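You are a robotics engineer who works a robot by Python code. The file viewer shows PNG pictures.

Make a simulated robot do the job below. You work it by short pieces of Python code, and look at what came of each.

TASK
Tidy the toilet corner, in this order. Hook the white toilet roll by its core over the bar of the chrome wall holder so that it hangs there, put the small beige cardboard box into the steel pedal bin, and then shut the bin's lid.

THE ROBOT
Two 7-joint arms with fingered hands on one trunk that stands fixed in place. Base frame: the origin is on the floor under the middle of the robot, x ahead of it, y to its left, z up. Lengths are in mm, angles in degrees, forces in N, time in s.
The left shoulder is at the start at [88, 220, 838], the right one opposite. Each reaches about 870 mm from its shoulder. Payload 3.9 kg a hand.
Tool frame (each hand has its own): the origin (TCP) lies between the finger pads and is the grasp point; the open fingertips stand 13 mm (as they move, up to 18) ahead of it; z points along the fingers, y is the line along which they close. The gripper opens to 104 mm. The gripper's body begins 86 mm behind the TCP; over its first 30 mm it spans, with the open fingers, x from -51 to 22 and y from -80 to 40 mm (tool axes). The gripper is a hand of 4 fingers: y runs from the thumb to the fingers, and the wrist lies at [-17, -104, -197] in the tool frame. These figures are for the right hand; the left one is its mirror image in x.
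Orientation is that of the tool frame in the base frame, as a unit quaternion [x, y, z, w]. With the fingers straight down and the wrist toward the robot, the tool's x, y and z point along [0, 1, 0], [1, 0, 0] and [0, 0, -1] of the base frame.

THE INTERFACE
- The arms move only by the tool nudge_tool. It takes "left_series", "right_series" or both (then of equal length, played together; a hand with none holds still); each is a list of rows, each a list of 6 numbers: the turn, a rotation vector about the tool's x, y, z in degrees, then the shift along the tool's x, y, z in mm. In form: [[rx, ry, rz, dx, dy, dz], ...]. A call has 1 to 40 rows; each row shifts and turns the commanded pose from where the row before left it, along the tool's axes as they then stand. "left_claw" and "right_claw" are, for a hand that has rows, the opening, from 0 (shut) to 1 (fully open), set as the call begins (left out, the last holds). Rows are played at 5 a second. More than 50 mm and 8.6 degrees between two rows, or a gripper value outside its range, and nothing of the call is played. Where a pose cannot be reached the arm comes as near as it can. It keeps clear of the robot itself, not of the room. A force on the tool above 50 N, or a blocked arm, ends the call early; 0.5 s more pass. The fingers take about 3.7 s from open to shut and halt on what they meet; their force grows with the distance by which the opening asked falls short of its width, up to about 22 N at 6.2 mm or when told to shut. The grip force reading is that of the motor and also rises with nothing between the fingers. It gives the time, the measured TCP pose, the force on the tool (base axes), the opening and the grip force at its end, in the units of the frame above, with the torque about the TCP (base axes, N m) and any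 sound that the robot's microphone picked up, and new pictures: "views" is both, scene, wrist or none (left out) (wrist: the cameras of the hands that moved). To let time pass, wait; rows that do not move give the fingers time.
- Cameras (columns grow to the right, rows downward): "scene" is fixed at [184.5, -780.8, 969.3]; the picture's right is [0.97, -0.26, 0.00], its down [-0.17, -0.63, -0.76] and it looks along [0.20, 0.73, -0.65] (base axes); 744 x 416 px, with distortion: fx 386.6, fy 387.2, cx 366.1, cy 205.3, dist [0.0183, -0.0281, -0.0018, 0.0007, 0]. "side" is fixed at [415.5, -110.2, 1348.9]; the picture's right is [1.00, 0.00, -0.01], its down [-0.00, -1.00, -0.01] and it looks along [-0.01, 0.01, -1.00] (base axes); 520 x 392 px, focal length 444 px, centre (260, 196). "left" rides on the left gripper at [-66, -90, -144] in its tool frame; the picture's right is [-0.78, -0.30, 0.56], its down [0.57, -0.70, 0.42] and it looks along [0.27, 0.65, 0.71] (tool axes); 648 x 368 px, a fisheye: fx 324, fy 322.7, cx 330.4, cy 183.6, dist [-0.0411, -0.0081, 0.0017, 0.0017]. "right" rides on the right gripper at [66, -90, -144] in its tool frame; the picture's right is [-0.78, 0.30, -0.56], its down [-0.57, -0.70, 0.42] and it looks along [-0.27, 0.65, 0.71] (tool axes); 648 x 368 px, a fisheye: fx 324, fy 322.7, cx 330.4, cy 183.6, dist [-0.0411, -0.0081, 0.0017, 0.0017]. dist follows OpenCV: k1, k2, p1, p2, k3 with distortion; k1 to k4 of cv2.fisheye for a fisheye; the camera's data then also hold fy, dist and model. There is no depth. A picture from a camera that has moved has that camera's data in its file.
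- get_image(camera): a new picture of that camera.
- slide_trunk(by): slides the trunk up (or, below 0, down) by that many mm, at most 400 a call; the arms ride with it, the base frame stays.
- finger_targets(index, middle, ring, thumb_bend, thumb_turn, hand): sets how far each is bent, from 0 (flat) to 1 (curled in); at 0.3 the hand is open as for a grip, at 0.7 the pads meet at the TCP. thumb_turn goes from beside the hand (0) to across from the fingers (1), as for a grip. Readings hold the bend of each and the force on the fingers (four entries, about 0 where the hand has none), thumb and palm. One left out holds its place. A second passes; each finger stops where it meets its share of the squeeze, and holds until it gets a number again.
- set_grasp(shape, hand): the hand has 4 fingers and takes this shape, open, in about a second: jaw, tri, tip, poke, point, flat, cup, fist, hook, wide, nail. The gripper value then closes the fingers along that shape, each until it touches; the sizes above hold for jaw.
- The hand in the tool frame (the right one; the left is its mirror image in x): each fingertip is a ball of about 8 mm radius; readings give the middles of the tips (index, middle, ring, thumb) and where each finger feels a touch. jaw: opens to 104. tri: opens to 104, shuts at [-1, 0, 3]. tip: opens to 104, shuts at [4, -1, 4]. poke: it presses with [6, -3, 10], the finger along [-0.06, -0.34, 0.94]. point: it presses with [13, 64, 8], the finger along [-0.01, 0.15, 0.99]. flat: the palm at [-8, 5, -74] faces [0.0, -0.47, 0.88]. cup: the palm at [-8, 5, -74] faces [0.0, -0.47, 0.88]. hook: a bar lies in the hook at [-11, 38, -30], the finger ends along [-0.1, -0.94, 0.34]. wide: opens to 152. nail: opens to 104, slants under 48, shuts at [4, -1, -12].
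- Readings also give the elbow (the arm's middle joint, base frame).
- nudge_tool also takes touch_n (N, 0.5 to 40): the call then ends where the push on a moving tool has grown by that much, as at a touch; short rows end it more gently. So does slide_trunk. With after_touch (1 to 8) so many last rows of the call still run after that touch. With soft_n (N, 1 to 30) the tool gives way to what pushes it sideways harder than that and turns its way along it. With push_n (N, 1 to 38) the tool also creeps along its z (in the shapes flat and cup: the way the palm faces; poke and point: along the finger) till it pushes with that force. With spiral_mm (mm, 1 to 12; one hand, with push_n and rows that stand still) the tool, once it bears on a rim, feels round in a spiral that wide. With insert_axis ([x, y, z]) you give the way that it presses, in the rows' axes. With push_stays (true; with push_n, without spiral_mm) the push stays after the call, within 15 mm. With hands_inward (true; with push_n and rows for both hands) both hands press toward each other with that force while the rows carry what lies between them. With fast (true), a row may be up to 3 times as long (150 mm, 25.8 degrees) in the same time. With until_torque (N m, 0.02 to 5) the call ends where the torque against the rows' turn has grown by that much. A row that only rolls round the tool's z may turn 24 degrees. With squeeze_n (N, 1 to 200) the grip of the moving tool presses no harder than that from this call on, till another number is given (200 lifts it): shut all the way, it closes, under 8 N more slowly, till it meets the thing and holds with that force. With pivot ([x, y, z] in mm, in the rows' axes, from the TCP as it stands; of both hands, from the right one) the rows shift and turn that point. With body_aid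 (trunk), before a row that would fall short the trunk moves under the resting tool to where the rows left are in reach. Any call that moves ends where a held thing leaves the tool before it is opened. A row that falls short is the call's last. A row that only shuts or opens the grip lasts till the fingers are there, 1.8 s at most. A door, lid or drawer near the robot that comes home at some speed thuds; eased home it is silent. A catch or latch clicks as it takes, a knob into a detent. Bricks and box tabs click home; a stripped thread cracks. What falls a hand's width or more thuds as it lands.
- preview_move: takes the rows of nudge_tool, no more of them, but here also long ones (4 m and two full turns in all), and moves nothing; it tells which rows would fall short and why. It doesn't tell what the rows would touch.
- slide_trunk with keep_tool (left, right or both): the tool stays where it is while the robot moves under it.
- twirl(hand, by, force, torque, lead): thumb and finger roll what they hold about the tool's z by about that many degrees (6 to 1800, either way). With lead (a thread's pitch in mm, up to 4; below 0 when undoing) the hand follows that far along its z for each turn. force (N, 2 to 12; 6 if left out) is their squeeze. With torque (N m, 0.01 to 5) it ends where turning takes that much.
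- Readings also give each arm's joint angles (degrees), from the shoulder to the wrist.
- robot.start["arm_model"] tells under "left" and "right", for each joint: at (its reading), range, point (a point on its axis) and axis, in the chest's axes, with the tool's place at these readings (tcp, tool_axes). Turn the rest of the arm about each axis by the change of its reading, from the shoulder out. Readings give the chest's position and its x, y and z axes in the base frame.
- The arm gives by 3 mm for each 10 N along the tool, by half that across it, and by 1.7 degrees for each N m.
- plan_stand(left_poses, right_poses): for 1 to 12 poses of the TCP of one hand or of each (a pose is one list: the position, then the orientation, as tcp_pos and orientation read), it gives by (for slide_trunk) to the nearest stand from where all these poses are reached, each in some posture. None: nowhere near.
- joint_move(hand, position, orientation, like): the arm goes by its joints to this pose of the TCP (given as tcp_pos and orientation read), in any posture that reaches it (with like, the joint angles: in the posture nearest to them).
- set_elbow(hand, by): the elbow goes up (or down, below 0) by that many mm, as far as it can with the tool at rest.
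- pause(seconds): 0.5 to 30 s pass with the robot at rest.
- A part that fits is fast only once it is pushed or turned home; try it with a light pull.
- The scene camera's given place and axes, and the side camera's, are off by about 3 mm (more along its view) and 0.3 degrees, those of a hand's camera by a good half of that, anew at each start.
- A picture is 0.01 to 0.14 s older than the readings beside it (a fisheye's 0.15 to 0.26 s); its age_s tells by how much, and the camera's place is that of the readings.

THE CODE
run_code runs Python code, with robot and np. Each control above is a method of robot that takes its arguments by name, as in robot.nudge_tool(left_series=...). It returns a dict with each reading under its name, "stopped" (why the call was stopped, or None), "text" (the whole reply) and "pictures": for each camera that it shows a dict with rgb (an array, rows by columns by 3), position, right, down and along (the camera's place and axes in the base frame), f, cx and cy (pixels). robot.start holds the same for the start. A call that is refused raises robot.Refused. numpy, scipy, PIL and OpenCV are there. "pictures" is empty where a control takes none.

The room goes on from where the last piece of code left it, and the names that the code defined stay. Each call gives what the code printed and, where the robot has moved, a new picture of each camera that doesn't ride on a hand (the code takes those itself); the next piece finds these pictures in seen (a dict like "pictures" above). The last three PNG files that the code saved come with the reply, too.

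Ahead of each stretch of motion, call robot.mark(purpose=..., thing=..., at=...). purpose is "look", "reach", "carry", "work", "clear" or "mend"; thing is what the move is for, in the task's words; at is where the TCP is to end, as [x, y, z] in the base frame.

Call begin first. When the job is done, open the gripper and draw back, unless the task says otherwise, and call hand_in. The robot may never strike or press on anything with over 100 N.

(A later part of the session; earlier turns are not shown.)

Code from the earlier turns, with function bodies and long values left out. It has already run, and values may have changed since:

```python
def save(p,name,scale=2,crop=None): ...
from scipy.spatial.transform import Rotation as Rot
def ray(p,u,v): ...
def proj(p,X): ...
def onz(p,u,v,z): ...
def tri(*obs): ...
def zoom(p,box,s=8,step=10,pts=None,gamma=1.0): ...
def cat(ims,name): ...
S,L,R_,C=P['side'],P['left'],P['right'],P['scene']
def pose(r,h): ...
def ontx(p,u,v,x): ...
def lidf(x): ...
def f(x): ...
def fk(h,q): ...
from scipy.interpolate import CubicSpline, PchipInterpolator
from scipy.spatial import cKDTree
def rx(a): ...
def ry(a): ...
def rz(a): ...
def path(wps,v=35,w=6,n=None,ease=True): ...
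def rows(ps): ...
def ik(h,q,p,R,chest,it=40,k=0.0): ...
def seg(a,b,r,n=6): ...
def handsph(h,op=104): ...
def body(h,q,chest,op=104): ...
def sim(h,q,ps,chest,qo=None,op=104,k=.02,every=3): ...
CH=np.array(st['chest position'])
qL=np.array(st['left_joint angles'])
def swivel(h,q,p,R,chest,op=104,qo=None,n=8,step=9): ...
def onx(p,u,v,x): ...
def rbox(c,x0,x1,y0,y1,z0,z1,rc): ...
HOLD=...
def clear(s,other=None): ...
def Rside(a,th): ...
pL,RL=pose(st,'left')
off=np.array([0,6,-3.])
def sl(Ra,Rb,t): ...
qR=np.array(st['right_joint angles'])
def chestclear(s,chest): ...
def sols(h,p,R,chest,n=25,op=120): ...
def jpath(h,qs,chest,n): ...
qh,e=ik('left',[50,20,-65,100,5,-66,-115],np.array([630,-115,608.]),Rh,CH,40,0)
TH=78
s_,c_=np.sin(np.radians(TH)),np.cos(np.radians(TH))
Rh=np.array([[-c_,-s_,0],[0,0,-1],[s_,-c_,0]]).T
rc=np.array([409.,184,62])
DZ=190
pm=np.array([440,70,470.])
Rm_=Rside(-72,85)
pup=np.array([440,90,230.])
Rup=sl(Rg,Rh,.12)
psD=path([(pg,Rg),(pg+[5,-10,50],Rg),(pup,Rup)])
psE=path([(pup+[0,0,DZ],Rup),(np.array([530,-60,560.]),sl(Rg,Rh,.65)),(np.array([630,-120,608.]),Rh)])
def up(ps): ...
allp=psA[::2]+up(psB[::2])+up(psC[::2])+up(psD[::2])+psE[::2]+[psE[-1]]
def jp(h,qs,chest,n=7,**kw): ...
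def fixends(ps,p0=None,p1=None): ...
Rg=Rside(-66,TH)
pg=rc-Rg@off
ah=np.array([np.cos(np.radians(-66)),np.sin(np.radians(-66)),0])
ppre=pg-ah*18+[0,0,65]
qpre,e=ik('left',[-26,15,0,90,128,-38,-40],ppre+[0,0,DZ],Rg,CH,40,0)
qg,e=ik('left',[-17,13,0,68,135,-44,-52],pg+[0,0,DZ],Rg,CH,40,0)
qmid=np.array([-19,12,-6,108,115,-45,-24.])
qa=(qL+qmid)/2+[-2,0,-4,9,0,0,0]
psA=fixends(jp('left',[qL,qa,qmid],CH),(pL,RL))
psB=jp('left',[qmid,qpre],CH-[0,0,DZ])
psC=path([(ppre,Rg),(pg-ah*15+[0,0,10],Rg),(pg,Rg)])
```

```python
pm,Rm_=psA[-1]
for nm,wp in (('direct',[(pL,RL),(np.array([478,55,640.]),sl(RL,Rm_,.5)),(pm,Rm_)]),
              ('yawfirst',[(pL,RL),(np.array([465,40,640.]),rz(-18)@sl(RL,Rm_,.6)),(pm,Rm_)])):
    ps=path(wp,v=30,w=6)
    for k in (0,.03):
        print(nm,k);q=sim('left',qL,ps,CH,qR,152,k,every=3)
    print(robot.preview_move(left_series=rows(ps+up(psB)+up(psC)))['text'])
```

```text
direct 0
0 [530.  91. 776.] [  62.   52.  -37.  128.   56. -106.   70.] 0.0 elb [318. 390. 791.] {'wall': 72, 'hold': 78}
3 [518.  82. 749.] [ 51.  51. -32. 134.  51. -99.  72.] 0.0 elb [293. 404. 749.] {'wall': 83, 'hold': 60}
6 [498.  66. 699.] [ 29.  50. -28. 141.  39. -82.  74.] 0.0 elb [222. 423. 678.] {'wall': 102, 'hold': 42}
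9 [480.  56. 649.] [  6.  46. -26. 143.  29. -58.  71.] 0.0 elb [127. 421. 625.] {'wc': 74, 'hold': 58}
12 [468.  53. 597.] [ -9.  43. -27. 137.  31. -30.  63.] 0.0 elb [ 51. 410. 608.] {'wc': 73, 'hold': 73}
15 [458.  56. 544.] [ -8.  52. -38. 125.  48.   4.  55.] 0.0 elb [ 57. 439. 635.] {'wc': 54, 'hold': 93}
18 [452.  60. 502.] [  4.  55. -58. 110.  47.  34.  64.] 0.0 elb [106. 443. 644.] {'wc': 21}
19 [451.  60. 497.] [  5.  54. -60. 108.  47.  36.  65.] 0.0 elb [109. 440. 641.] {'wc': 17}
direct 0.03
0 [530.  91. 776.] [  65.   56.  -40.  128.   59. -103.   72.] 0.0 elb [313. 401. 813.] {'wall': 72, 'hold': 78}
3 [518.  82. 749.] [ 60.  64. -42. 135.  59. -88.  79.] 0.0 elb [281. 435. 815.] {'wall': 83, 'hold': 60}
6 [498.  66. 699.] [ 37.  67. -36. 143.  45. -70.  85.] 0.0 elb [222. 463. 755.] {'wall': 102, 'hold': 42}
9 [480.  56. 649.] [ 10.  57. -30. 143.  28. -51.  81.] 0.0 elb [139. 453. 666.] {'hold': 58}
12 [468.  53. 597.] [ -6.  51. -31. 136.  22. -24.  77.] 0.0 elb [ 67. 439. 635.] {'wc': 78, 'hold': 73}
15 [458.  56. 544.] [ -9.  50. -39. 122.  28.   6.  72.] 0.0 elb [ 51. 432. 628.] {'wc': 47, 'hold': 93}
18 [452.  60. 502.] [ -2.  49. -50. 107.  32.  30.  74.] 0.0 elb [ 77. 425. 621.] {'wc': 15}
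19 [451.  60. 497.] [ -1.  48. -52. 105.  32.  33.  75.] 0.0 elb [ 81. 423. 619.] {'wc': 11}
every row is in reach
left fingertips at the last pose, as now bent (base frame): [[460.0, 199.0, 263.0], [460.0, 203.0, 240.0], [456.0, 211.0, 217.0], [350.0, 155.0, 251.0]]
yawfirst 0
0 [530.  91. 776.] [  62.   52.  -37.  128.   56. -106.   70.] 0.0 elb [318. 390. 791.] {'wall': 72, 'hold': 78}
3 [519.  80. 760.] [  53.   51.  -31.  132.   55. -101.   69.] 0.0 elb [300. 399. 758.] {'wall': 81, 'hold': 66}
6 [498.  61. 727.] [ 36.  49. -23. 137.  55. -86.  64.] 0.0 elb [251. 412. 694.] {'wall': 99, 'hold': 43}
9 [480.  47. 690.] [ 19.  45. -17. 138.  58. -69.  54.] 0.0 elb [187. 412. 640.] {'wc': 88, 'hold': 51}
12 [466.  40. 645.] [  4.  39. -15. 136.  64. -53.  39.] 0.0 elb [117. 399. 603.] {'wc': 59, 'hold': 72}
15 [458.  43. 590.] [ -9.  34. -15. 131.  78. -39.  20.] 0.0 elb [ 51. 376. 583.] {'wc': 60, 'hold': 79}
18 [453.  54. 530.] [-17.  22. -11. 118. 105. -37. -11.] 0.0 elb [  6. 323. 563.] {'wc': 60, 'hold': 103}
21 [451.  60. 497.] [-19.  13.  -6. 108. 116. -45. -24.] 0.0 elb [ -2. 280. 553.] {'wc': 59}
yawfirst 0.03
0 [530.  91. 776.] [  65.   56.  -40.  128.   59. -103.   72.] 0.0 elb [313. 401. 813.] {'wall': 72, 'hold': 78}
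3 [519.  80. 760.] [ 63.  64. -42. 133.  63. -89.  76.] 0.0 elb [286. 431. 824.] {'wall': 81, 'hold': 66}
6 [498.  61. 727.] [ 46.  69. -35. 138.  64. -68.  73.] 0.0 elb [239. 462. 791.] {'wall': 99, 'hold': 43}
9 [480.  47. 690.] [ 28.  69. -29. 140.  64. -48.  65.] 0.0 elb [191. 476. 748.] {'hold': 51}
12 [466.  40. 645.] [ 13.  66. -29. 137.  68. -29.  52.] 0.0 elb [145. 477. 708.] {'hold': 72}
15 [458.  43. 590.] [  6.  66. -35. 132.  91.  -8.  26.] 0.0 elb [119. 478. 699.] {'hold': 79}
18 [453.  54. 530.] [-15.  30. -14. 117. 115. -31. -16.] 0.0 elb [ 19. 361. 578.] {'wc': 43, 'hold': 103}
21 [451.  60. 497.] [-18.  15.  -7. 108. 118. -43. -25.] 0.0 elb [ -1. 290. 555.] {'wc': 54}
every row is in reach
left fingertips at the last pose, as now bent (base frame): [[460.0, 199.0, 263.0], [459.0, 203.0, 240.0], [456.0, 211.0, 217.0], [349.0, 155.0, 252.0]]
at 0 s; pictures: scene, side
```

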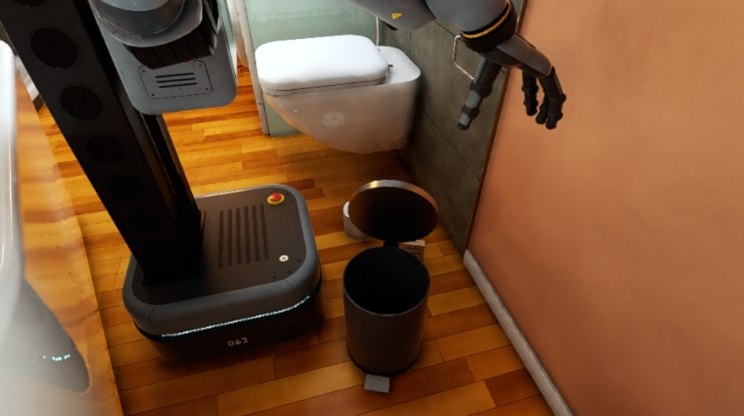

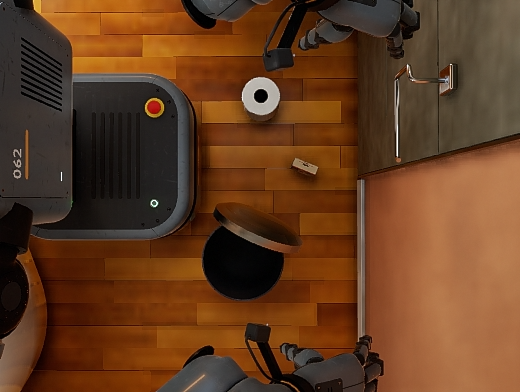

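```python
ps=path([(pL,RL),(np.array([445,15,635.]),rz(-30)@sl(RL,Rm_,.62)),(pm,Rm_)],v=30,w=6.3)
ok=True
for k in (0,.03):
    q=sim('left',qL,ps,CH,qR,152,k,every=4); ok&=q[5]<-25
rw=np.array(rows(ps));print(np.linalg.norm(rw[:,:3],axis=1).max(),np.linalg.norm(rw[:,3:],axis=1).max())
def show(r,h):
    global last
    last=r
    print('t',r['t'],'stopped',r['stopped'],'chest',r['chest position'])
    print({k[len(h)+1:]:v for k,v in r.items() if k.startswith(h)})
    ex={k:v for k,v in r.items() if not k.startswith(('left','right')) and k not in ('text','pictures','t','stopped','chest position','chest axes')}
    print(ex)
if ok:
    robot.mark(purpose='reach',thing='white toilet roll',at=[float(x) for x in pg])
    r=robot.set_grasp(shape='wide',hand='left');show(r,'left')
    r=robot.nudge_tool(left_series=rows(ps),left_claw=1,views='wrist');show(r,'left')
    save(r['pictures']['left'],'left.png',2)
```

```text
0 [530.  91. 776.] [  62.   52.  -37.  128.   56. -106.   70.] 0.0 elb [318. 390. 791.] {'wall': 72, 'hold': 78}
4 [506.  66. 750.] [ 49.  50. -28. 133.  57. -97.  67.] 0.0 elb [291. 400. 738.] {'wall': 92, 'hold': 57}
8 [471.  31. 703.] [ 28.  44. -19. 136.  64. -77.  52.] 0.0 elb [226. 403. 658.] {'wc': 105, 'hold': 68}
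12 [448.  15. 649.] [ 10.  37. -16. 133.  76. -61.  30.] 0.0 elb [149. 387. 602.] {'wc': 52, 'hold': 92}
16 [443.  26. 581.] [ -8.  28. -13. 126.  88. -48.   8.] 0.0 elb [ 56. 351. 569.] {'wc': 55, 'hold': 94}
20 [449.  54. 512.] [-19.  13.  -7. 113. 108. -45. -18.] 0.0 elb [ -2. 281. 553.] {'wc': 67}
22 [451.  60. 497.] [-19.   9.  -5. 108. 112. -47. -23.] 0.0 elb [ -5. 264. 550.] {'wc': 66}
0 [530.  91. 776.] [  65.   56.  -40.  128.   59. -103.   72.] 0.0 elb [313. 401. 813.] {'wall': 72, 'hold': 78}
4 [506.  66. 750.] [ 59.  65. -40. 135.  66. -83.  74.] 0.0 elb [276. 439. 816.] {'wall': 92, 'hold': 57}
8 [471.  31. 703.] [ 39.  67. -32. 138.  73. -56.  59.] 0.0 elb [225. 464. 763.] {'hold': 68}
12 [448.  15. 649.] [ 20.  62. -29. 134.  88. -38.  34.] 0.0 elb [175. 463. 702.] {'hold': 92}
16 [443.  26. 581.] [ -1.  48. -22. 126. 103. -30.   6.] 0.0 elb [ 91. 429. 625.] {'wc': 72, 'hold': 94}
20 [449.  54. 512.] [-17.  20. -10. 112. 116. -39. -21.] 0.0 elb [  6. 316. 561.] {'wc': 51}
22 [451.  60. 497.] [-19.  14.  -7. 108. 117. -44. -25.] 0.0 elb [ -2. 285. 554.] {'wc': 57}
6.559221674884689 20.327863046789624
t 0.9 stopped None chest [-0.5, -0.9, 828.8]
{'tcp_pos': [529.5, 90.8, 776.1], 'orientation': [0.707, 0.707, 0.0, 0.001], 'contact_force': [-0.6, 0.1, 0.0], 'moment': [0.01, 0.0, -0.04], 'opening': 149.6, 'gripper_force': 0.1, 'shape': 'wide', 'bend': [0.14, 0.17, 0.16, 0.0, 0.96], 'finger forces': [0.0, 0.0, 0.0, 0.1, 0.0, 0.1], 'fingertips': [[-15.0, 82.7, -13.4], [10.8, 82.3, -11.5], [36.9, 80.2, -13.2], [0.0, -83.7, -12.9]], 'joint angles': [62.0, 51.5, -36.7, 127.7, 55.8, -106.6, 70.1], 'elbow': [320.0, 390.0, 790.3]}
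{'trunk travel left (down, up)': [-281.0, 659.0]}
t 5.7 stopped None chest [-0.5, -0.9, 829.0]
{'tcp_pos': [449.8, 61.3, 497.8], 'orientation': [0.537, 0.462, -0.397, 0.584], 'contact_force': [-0.1, 0.2, -1.0], 'moment': [0.0, 0.0, -0.01], 'opening': 151.7, 'gripper_force': 0.1, 'shape': 'wide', 'bend': [0.14, 0.16, 0.12, 0.0, 0.96], 'finger forces': [0.1, 0.1, 0.0, 0.0, 0.0, 0.1], 'fingertips': [[-14.6, 81.7, -13.8], [11.5, 83.9, -13.6], [37.6, 83.2, -17.3], [-0.7, -84.3, -14.4]], 'joint angles': [-19.3, 13.0, -6.7, 108.6, 115.8, -43.8, -24.1], 'elbow': [-0.8, 282.6, 553.5], "joints allow a turn about the tool's z of": [160.0, -20.0]}
{'trunk travel left (down, up)': [-281.0, 659.0]}
at 6 s; pictures: scene, side, left.png
```

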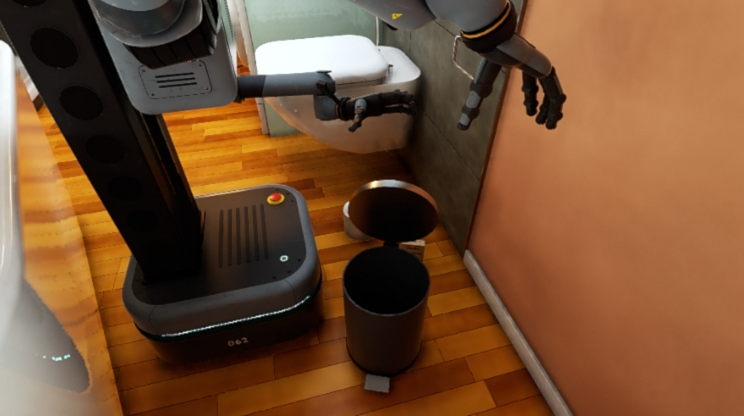

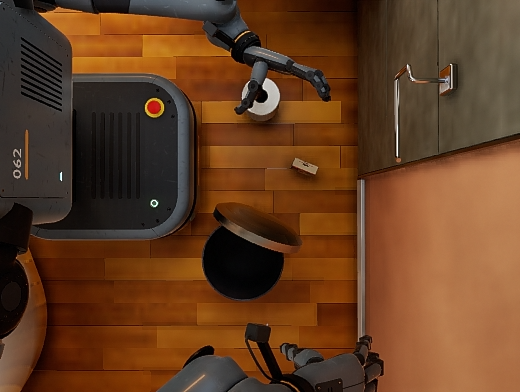

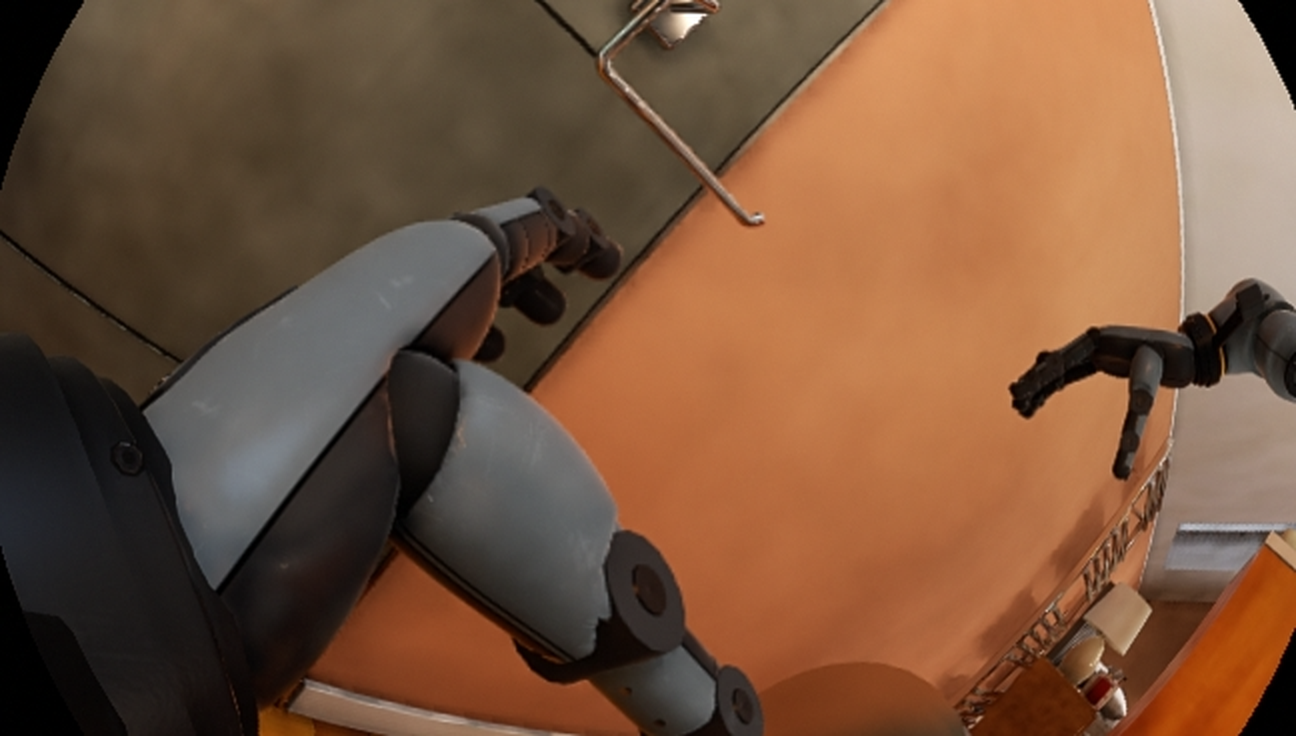

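```python
L1=robot.get_image(camera='left')['pictures']['left'];S1=seen['side'];C1=seen['scene']
p1,R1=pose(r,'left')
t=np.linspace(0,2*np.pi,40)
circ=lambda c,rad:[p1+R1@(np.array(c)+rad*np.array([0,np.cos(a),np.sin(a)])) for a in t]
cat([zoom(L1,(285,0,395,125),7,10,pts=HOLD),zoom(S1,(195,0,340,125),7,10,pts=circ([0,6,-3],54),gamma=.7)],'a.png')
```

```text
at 6 s; pictures: a.png
```

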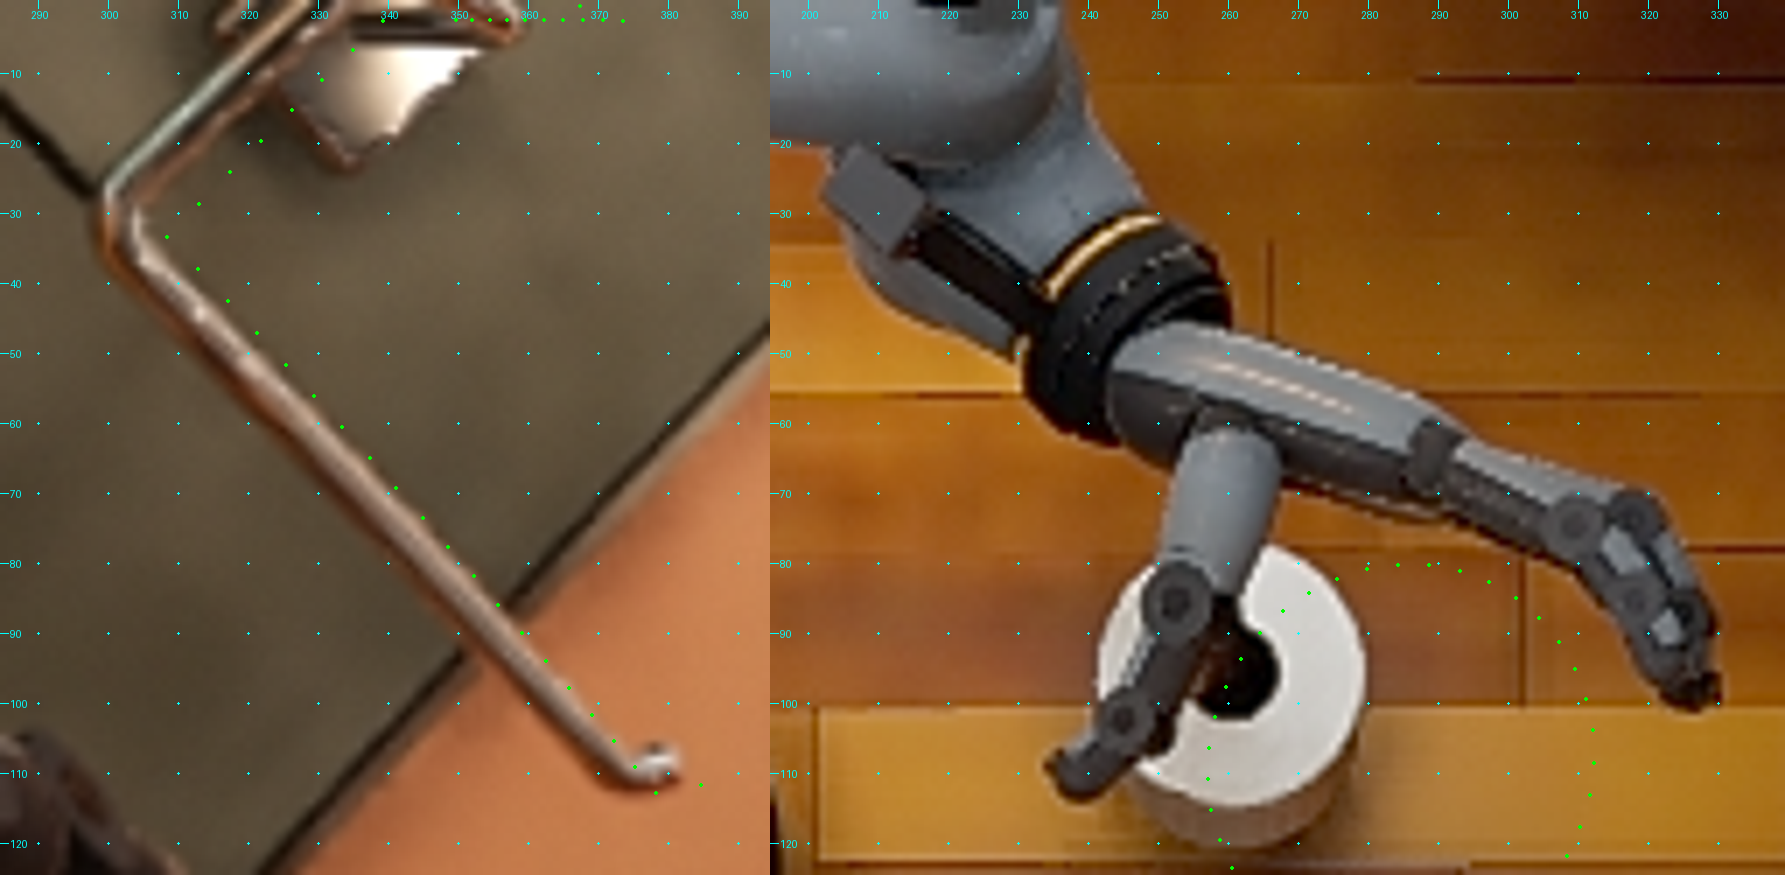

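```python
print('tip',tri((L,478,140.3),(L1,378.5,108.8)),tri((S,397.8,159.6),(L,478,140.3),(R_,117.5,9.3),(L1,378.5,108.8)))
print('bend',tri((L,475.5,146.5),(L1,374,110.5)),tri((L,475.5,146.5),(L1,374,110.5),(R_,112,12.8)))
print('root',tri((L,382,211.5),(L1,301.5,32)),tri((S,396,78),(L,382,211.5),(C,453.3,61.5),(L1,301.5,32)))
def ontx1(p,u,v,x,pp=p1,RR=R1):
    o,d=ray(p,u,v);o=RR.T@(o-pp);d=RR.T@d;return (o+d*(x-o[0])/d[0]).round()
for n,(u,v,x) in dict(cmc=(259,63,0),mcp=(252.5,85.5,-11),ip=(245,102.3,-10),tip=(238.8,109.8,-1),iM=(290,66,-10),iP=(309.5,74.5,-22),iD=(318,86,-23),iT=(324,96.5,-14),mP=(318,73,1),mD=(325,87,2),palm1=(268,68,0),palm2=(286,71.5,-5),thin=(262,84,0),thin2=(266,70,0)).items():print(n,ontx1(S1,u,v,x))
print(proj(S1,[p1+R1@t for t in r['left_fingertips']]))
```

```text
tip (array([644.5, -43.4, 610.5]), [3.3, 3.3]) (array([641.7, -42.8, 610.1]), [2.9, 3.1, 0.6, 4.4])
bend (array([643.1, -38.1, 604.5]), [2.4, 2.4]) (array([641.2, -37.2, 603.9]), [2.7, 2.9, 2.2])
root (array([644. ,  95.5, 604.6]), [1.2, 1.2]) (array([641.1,  95.2, 606.3]), [3.8, 1.8, 3.0, 2.9])
cmc [  0. -33. -99.]
mcp [-11. -48. -55.]
ip [-10. -67. -26.]
tip [ -1. -84. -15.]
iM [-10.  28. -78.]
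iP [-22.  64. -53.]
iD [-23.  78. -29.]
iT [-14.  85. -10.]
mP [  1.  78. -59.]
mD [  2.  87. -31.]
palm1 [  0. -16. -86.]
palm2 [ -5.  19. -71.]
thin [  0. -32. -57.]
thin2 [  0. -21. -83.]
[[321.79131543  94.66706834]
 [324.77102801  97.27343299]
 [325.87025333  97.99971467]
 [238.8338435  110.22872495]]
at 6 s; pictures: none, as the robot has not moved
```

```python
HOLD=np.array(seg([642,-43,610],[642,-37,604],4,2)+seg([642,-37,604],[642,95,605],4,20)+seg([642,95,605],[641,96,665],4,10)+seg([641,96,665],[640,70,682],4,5)+seg([640,70,682],[692,70,682],4,10))[:,:3];T_h=cKDTree(HOLD)
off=np.array([0,7,-9.]);A=-69
Rg=Rside(A,TH);pg=rc-Rg@off;ah=np.array([np.cos(np.radians(A)),np.sin(np.radians(A)),0])
ppre=pg-ah*18+[0,0,65]
T_roll=cKDTree([[409+54*np.cos(a),184+54*np.sin(a),z] for a in np.linspace(0,2*np.pi,90) for z in np.linspace(0,100,30)])
def hclear(h,p,R,T,op):
    s=handsph(h,op);return int((T.query(s[:,:3]@R.T+p)[0]-s[:,3]).min())
robot.mark(purpose='reach',thing='white toilet roll',at=[float(x) for x in pg])
r=robot.slide_trunk(by=-180);show(r,'left')
def cur(h):return pose(last,h)
def qq(h):return np.array(last[h+'_joint angles'])
def ch():return np.array(last['chest position'])
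ppre=pg-ah*18+[0,0,95]
psB=path([cur('left'),(np.array([428,140,215.]),sl(cur('left')[1],Rg,.55)),(ppre,Rg)],v=28)
q=sim('left',qq('left'),psB,ch(),qq('right'),152,every=2)
psC=path([(ppre,Rg),(pg-ah*17+[0,0,25],Rg),(pg,Rg)],v=18)
q=sim('left',q,psC,ch(),qq('right'),152,every=2)
print([hclear('left',p,R,T_roll,152) for p,R in psB+psC])
print(robot.preview_move(left_series=rows(psB+psC))['text'])
```

```text
t 8.5 stopped None chest [-0.2, -1.0, 647.6]
{'tcp_pos': [450.0, 59.5, 317.4], 'orientation': [0.537, 0.461, -0.398, 0.584], 'contact_force': [0.7, -0.2, 0.8], 'moment': [-0.02, -0.01, -0.01], 'opening': 151.7, 'gripper_force': 0.0, 'shape': 'wide', 'bend': [0.14, 0.16, 0.12, 0.0, 0.96], 'finger forces': [0.1, 0.1, 0.0, 0.0, 0.0, 0.0], 'fingertips': [[-14.6, 81.7, -13.8], [11.5, 83.9, -13.6], [37.6, 83.2, -17.3], [-0.7, -84.3, -14.4]], 'joint angles': [-19.3, 13.2, -6.8, 108.7, 115.8, -43.6, -24.0], 'elbow': [-6.7, 284.8, 372.2]}
{'trunk travel left (down, up)': [-101.0, 839.0]}
0 [450.  60. 317.] [-19.  13.  -7. 109. 115. -44. -24.] 0.0 elb [ -4. 280. 372.] {'base': 63, 'wc': 70}
2 [446.  79. 292.] [-21.  12.  -4. 106. 115. -46. -25.] 0.0 elb [-12. 277. 373.] {'base': 60, 'wc': 67}
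4 [439. 110. 252.] [-22.  11.  -1. 102. 115. -47. -26.] 0.0 elb [-20. 273. 375.] {'base': 58, 'wc': 44}
6 [428. 140. 215.] [-24.  10.   2.  99. 114. -47. -27.] 0.0 elb [-28. 271. 377.] {'base': 57, 'wc': 24}
8 [411. 171. 178.] [-26.  10.   4.  96. 112. -46. -27.] 0.0 elb [-40. 268. 381.] {'base': 58, 'wc': 17}
10 [399. 190. 155.] [-28.   9.   6.  95. 111. -45. -27.] 0.0 elb [-47. 265. 383.] {'base': 57, 'wc': 19, 'floor': 108}
0 [399. 190. 155.] [-28.   9.   6.  95. 110. -46. -27.] 0.0 elb [-47. 263. 383.] {'base': 56, 'wc': 20, 'floor': 108}
2 [398. 194. 129.] [-25.   7.   9.  87. 111. -49. -31.] 0.0 elb [-31. 258. 376.] {'base': 46, 'wc': 36, 'floor': 82}
4 [398. 192.  96.] [-20.   5.  12.  77. 112. -53. -38.] 0.0 elb [ -5. 252. 368.] {'base': 34, 'wc': 58, 'floor': 49}
6 [404. 178.  67.] [-14.   3.  15.  66. 112. -56. -44.] 0.0 elb [ 24. 245. 361.] {'base': 19, 'wc': 59, 'floor': 20}
7 [406. 173.  60.] [-13.   2.  16.  64. 112. -56. -45.] 0.0 elb [ 32. 242. 360.] {'base': 14, 'wc': 60, 'floor': 13}
[137, 132, 120, 107, 94, 83, 73, 58, 44, 26, 20, 20, 16, 15, 6, -2, -7, -14, -13]
every row is in reach
left fingertips at the last pose, as now bent (base frame): [[479.0, 213.0, 79.0], [480.0, 218.0, 53.0], [475.0, 227.0, 28.0], [323.0, 157.0, 63.0]]
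at 8 s; pictures: scene, side
```

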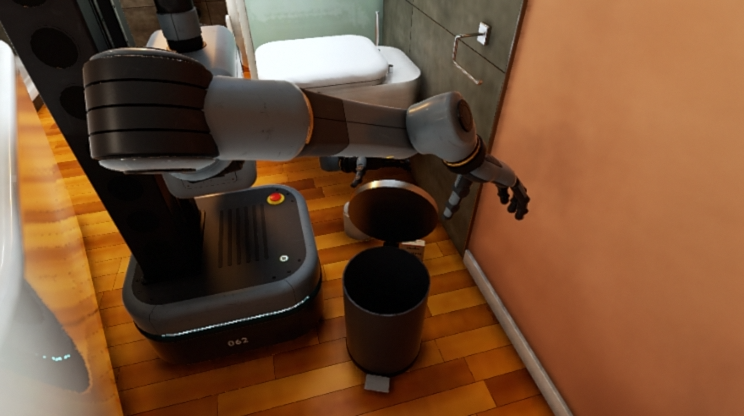

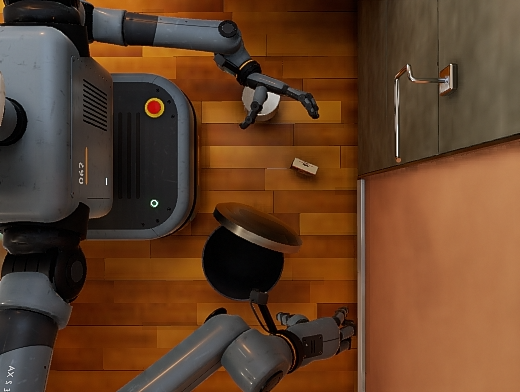

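```python
def handsph(h,op=104):
    y=op/2+8;k=(y-60);dz=-max(k,0)*.65
    s=seg([0,-y,1+dz],[0,-52-k*.62,-21+dz*.3],9,3)+seg([0,-52-k*.62,-21+dz*.3],[0,-40-k*.33,-54],11,4)+seg([0,-40-k*.33,-54],[0,-33,-99],14)
    for x in (13,-11,-37):
        e=-7 if x>0 else 0
        s+=seg([x,y,3+dz],[x,65+e+k*.85,-19+dz*.7],9,3)+seg([x,65+e+k*.85,-19+dz*.7],[x,59+e*1.6+k*.7,-47+dz*.7],9.5,3)+seg([x,59+e*1.6+k*.7,-47+dz*.7],[x,30,-80],10,4)
    for x in (10,-13,-37): s+=seg([x,22,-84],[x,-45,-118],14)
    s+=seg([-17,-68,-145],[-17,-104,-197],38,4)+[np.r_[69,-98,-153,22]]+seg([66,-95,-150],[10,-70,-155],10,4)
    s=np.array(s)
    if h=='left':s[:,0]*=-1
    return s
def body(h,q,chest,op=104):
    t,Rm,pts,ax=fk(h,q);s=handsph(h,op);s[:,:3]=s[:,:3]@Rm.T+t
    fe=pts[4]+ax[4]*((pts[5]-pts[4])@ax[4])
    a=np.array(seg(pts[2],pts[3],50)+seg(pts[3],pts[4],48,3)+seg(pts[4],fe,40,8)+seg(fe,pts[5],42,3))
    s=np.vstack([s,a]);s[:,:3]+=chest;return s
A=-67
Rg=Rside(A,TH);pg=rc-Rg@off;ah=np.array([np.cos(np.radians(A)),np.sin(np.radians(A)),0])
ppre=pg-ah*20+[0,0,80]
psB=path([cur('left'),(np.array([428,135,200.]),sl(cur('left')[1],Rg,.6)),(ppre,Rg)],v=26)
q=sim('left',qq('left'),psB,ch(),qq('right'),152,every=2)
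print([hclear('left',p,R,T_roll,152) for p,R in psB])
r=robot.nudge_tool(left_series=rows(psB));show(r,'left')
def snap(*cs):return [robot.get_image(camera=c)['pictures'][c] for c in cs]
L2,S2=snap('left','side')
def ring(c,rad,u=(1,0,0),v=(0,1,0),n=40):return [np.array(c)+rad*(np.cos(a)*np.array(u)+np.sin(a)*np.array(v)) for a in np.linspace(0,2*np.pi,n)]
rp=ring([409,184,96],54)+ring([409,184,96],20)+ring([409,184,0],54)
cat([zoom(L2,(0,0,648,368),2,40,pts=rp,gamma=.7)],'a.png')
cat([zoom(S2,(170,0,330,140),7,10,gamma=.7)],'b.png')
```

```text
0 [450.  60. 317.] [-19.  13.  -7. 109. 115. -44. -24.] 0.0 elb [ -4. 280. 372.] {'base': 67, 'wc': 75}
2 [447.  72. 295.] [-21.  12.  -5. 107. 115. -45. -25.] 0.0 elb [-10. 275. 373.] {'base': 62, 'wc': 78}
4 [442.  95. 257.] [-22.  10.  -2. 103. 114. -46. -27.] 0.0 elb [-18. 268. 374.] {'base': 56, 'wc': 63}
6 [434. 119. 221.] [-23.   9.   0.  99. 114. -46. -28.] 0.0 elb [-24. 263. 375.] {'base': 52, 'wc': 47}
8 [423. 146. 187.] [-25.   8.   3.  96. 113. -46. -29.] 0.0 elb [-31. 260. 377.] {'base': 50, 'wc': 38}
10 [408. 175. 157.] [-26.   7.   6.  93. 112. -46. -30.] 0.0 elb [-39. 257. 379.] {'base': 51, 'wc': 35}
12 [398. 192. 140.] [-27.   7.   8.  91. 111. -46. -30.] 0.0 elb [-43. 255. 380.] {'base': 51, 'wc': 38, 'floor': 97}
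[140, 136, 126, 112, 99, 87, 75, 62, 49, 37, 27, 21, 20]
t 11.4 stopped None chest [-0.3, -1.0, 647.4]
{'tcp_pos': [398.6, 192.9, 139.6], 'orientation': [0.429, 0.649, -0.345, 0.525], 'contact_force': [0.4, 0.5, 0.4], 'moment': [-0.01, 0.02, -0.02], 'opening': 151.7, 'gripper_force': 0.0, 'shape': 'wide', 'bend': [0.14, 0.16, 0.12, 0.0, 0.96], 'finger forces': [0.0, 0.0, 0.0, 0.0, 0.0, 0.0], 'fingertips': [[-14.6, 81.7, -13.8], [11.5, 83.9, -13.6], [37.6, 83.2, -17.3], [-0.7, -84.3, -14.4]], 'joint angles': [-27.0, 12.2, 3.4, 90.5, 119.1, -42.0, -33.5], 'elbow': [-43.8, 276.4, 382.4], "joints allow a turn about the tool's z of": [80.0, -20.0]}
{'trunk travel left (down, up)': [-101.0, 839.0]}
at 11 s; pictures: scene, side, a.png, b.png
```

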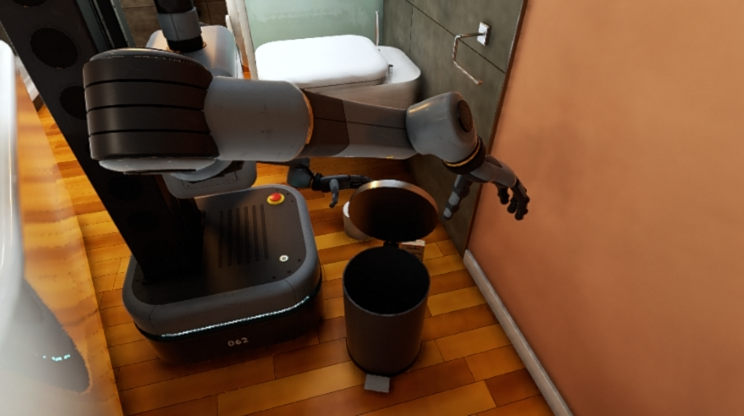

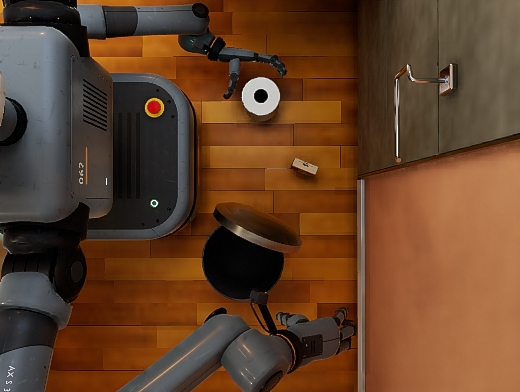

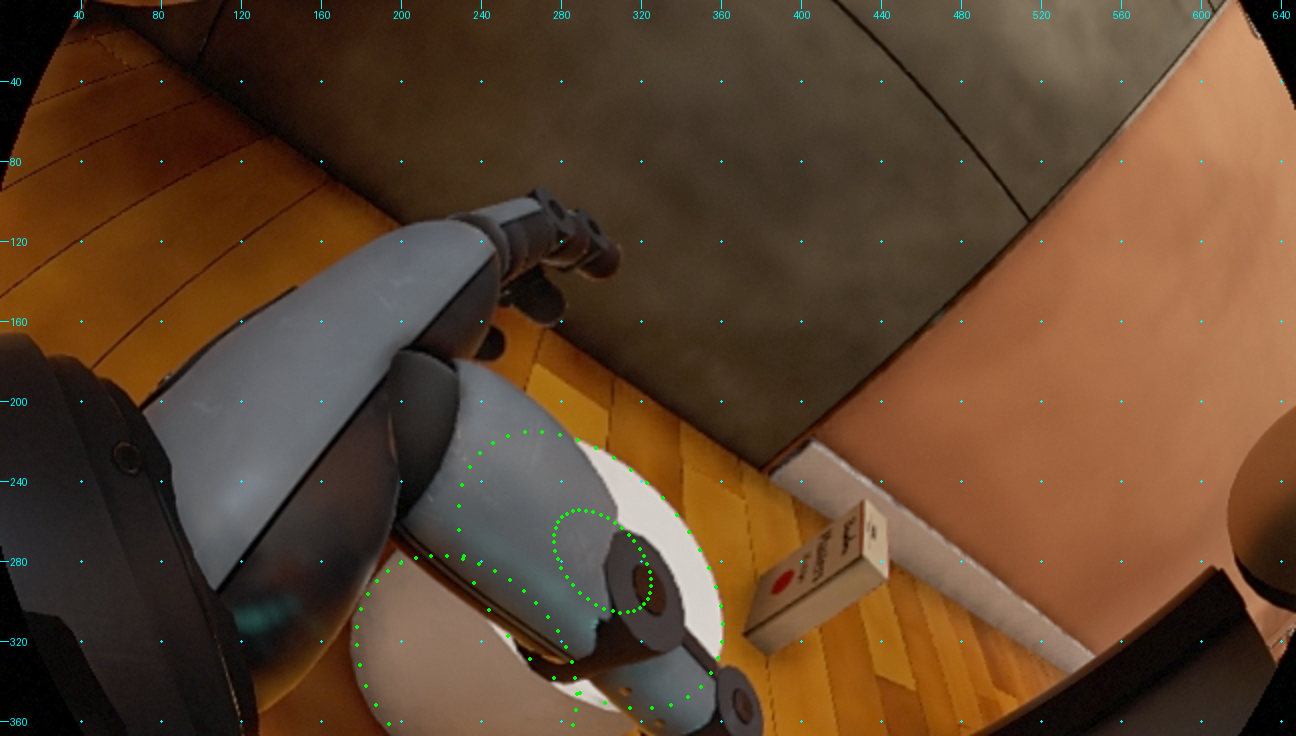

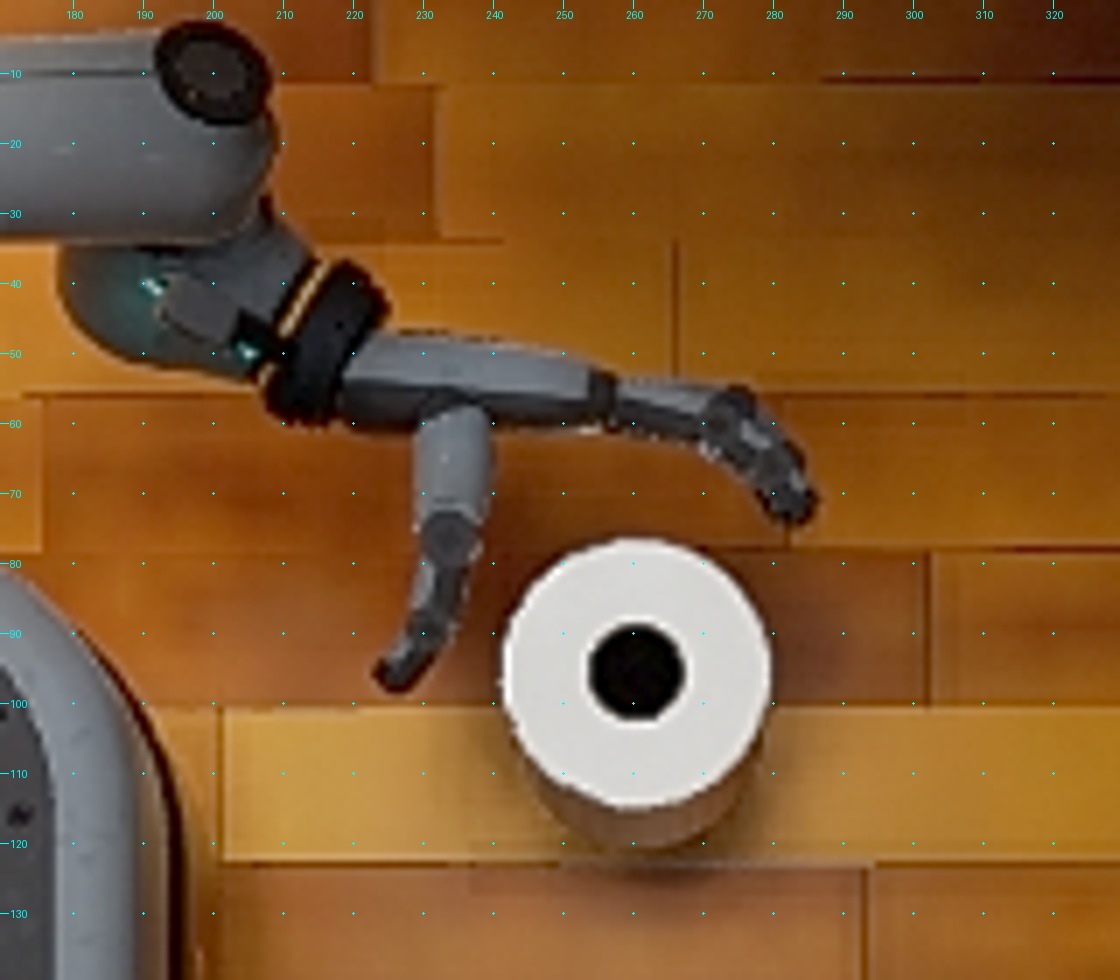

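```python
rc=np.array([408.5,184.5,61]);pg=rc-Rg@off
psC=path([cur('left'),(pg-ah*16+[0,0,25],Rg),(pg,Rg)],v=16)
print([hclear('left',p,R,T_roll,152) for p,R in psC])
q=sim('left',qq('left'),psC,ch(),qq('right'),152,every=4)
r=robot.nudge_tool(left_series=rows(psC));show(r,'left');print(pg)
L3,S3=snap('left','side')
cat([zoom(L3,(0,0,648,368),2,40,pts=rp,gamma=.7)],'a.png')
cat([zoom(S3,(170,0,330,140),7,10,gamma=.7)],'b.png')
```

```text
[22, 21, 20, 18, 15, 11, 5, 3]
0 [399. 193. 140.] [-27.  12.   4.  91. 118. -42. -33.] 0.0 elb [-44. 276. 384.] {'base': 65, 'wc': 37, 'floor': 97}
4 [399. 190.  90.] [-20.   6.  11.  75. 116. -51. -41.] 0.0 elb [ -6. 255. 368.] {'base': 37, 'wc': 69, 'floor': 46}
7 [405. 174.  59.] [-14.   3.  15.  64. 115. -54. -47.] 0.0 elb [ 27. 242. 361.] {'base': 17, 'wc': 72, 'floor': 16}
t 13.1 stopped None chest [-0.2, -0.9, 647.4]
{'tcp_pos': [406.2, 174.4, 61.0], 'orientation': [0.427, 0.646, -0.349, 0.528], 'contact_force': [0.4, -0.5, -0.9], 'moment': [0.02, -0.03, 0.0], 'opening': 151.7, 'gripper_force': 0.0, 'shape': 'wide', 'bend': [0.14, 0.16, 0.12, 0.0, 0.96], 'finger forces': [0.0, 0.0, 0.0, 0.0, 0.1, 0.0], 'fingertips': [[-14.6, 81.7, -13.8], [11.5, 83.9, -13.6], [37.6, 83.2, -17.3], [-0.7, -84.3, -14.4]], 'joint angles': [-13.6, 9.8, 4.7, 62.0, 129.0, -50.3, -51.6], 'elbow': [25.7, 274.7, 365.4], "joints allow a turn about the tool's z of": [20.0, -160.0]}
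{'trunk travel left (down, up)': [-101.0, 839.0]}
[405.49620047 173.66137558  59.12879478]
at 13 s; pictures: scene, side, a.png, b.png
```

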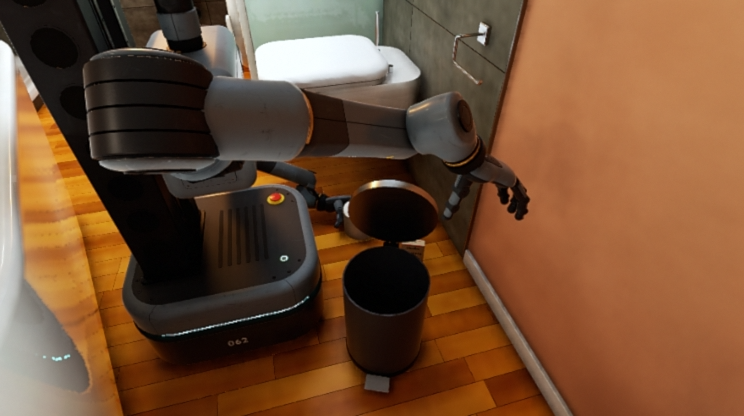

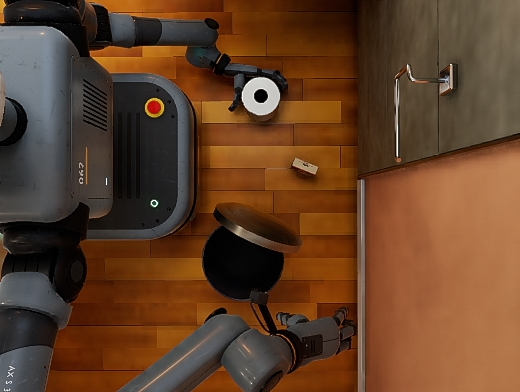

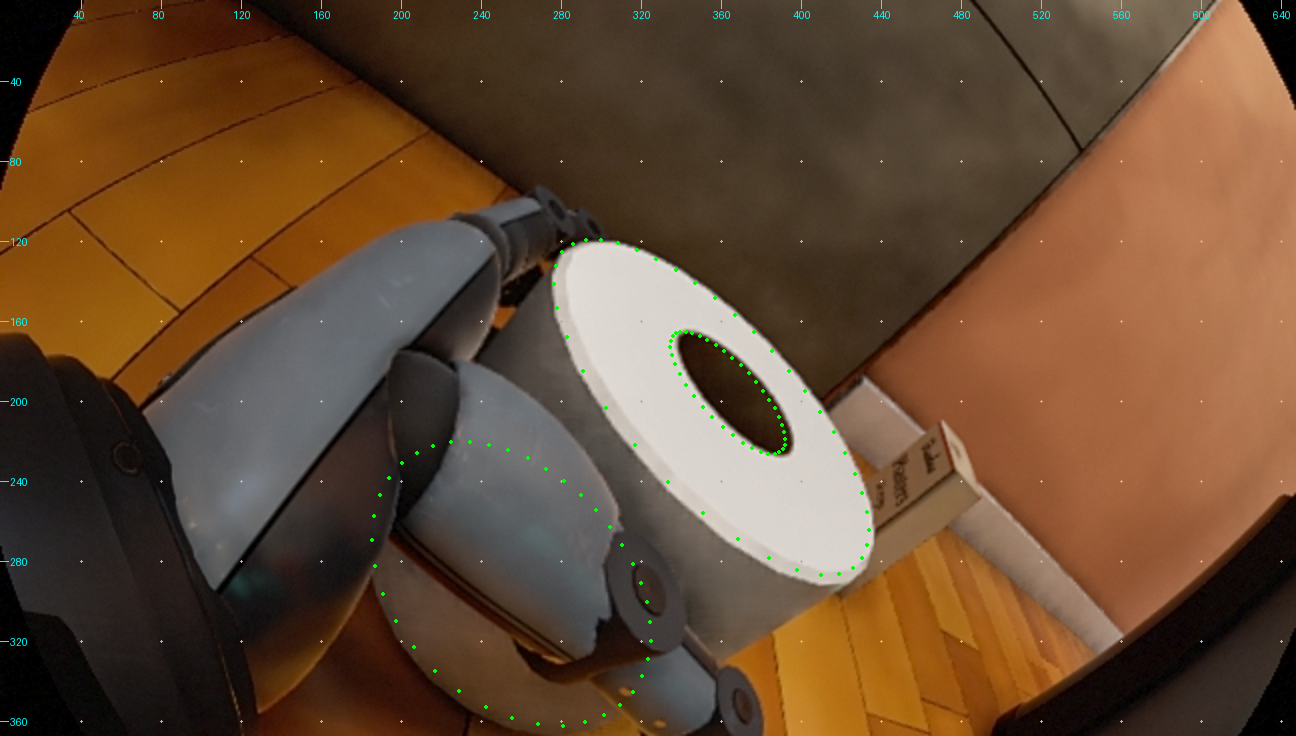

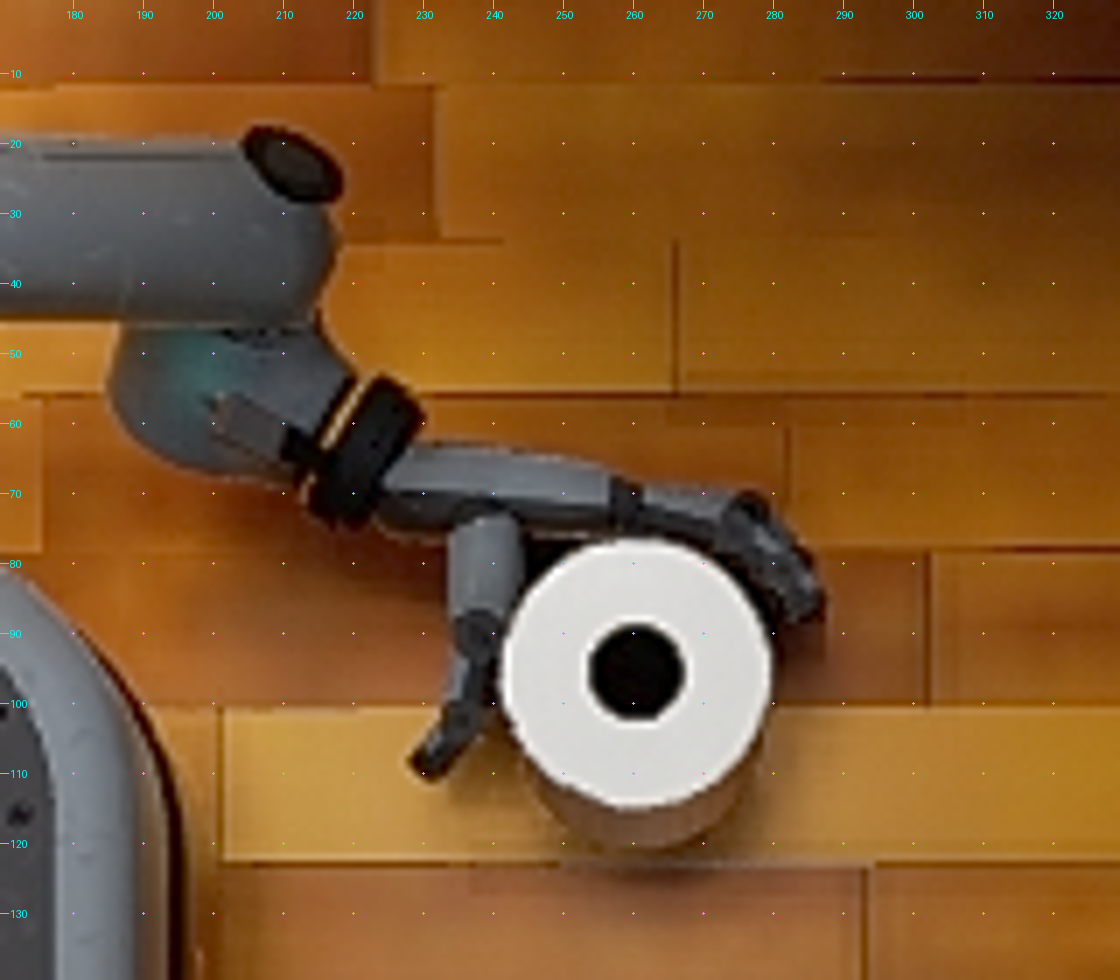

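```python
Z=[0.]*6
p3,R3=cur('left')
r=robot.nudge_tool(left_series=[Z],left_claw=0,squeeze_n=12);show(r,'left')
L4,S4=snap('left','side')
cat([zoom(L4,(0,0,648,368),2,40,pts=rp,gamma=.7)],'a.png')
cat([zoom(S4,(170,0,330,140),7,10,gamma=.7)],'b.png')
```

```text
t 15.6 stopped None chest [-0.3, -1.0, 647.4]
{'tcp_pos': [406.2, 174.7, 61.3], 'orientation': [0.427, 0.646, -0.348, 0.528], 'contact_force': [1.1, 0.1, 0.0], 'mean force': [-0.02, 0.07, 0.04], 'moment': [0.02, -0.04, 0.03], 'opening': 109.6, 'gripper_force': 11.9, 'shape': 'wide', 'bend': [0.31, 0.33, 0.3, 0.19, 0.97], 'finger forces': [1.4, 3.7, 0.0, 0.1, 4.3, 0.0], 'fingertips': [[-13.2, 62.2, -0.4], [11.0, 56.0, 4.2], [34.8, 59.9, -0.2], [0.4, -67.3, -2.3]], 'touch': [[-12.0, 51.7, -17.0], [11.0, 49.6, 4.0], None, [-2.9, -48.2, -30.4]], 'joint angles': [-13.7, 9.9, 4.7, 62.2, 129.0, -50.2, -51.6], 'elbow': [24.2, 274.0, 363.8], "joints allow a turn about the tool's z of": [20.0, -160.0]}
{'trunk travel left (down, up)': [-101.0, 839.0]}
at 16 s; pictures: scene, side, a.png, b.png
```

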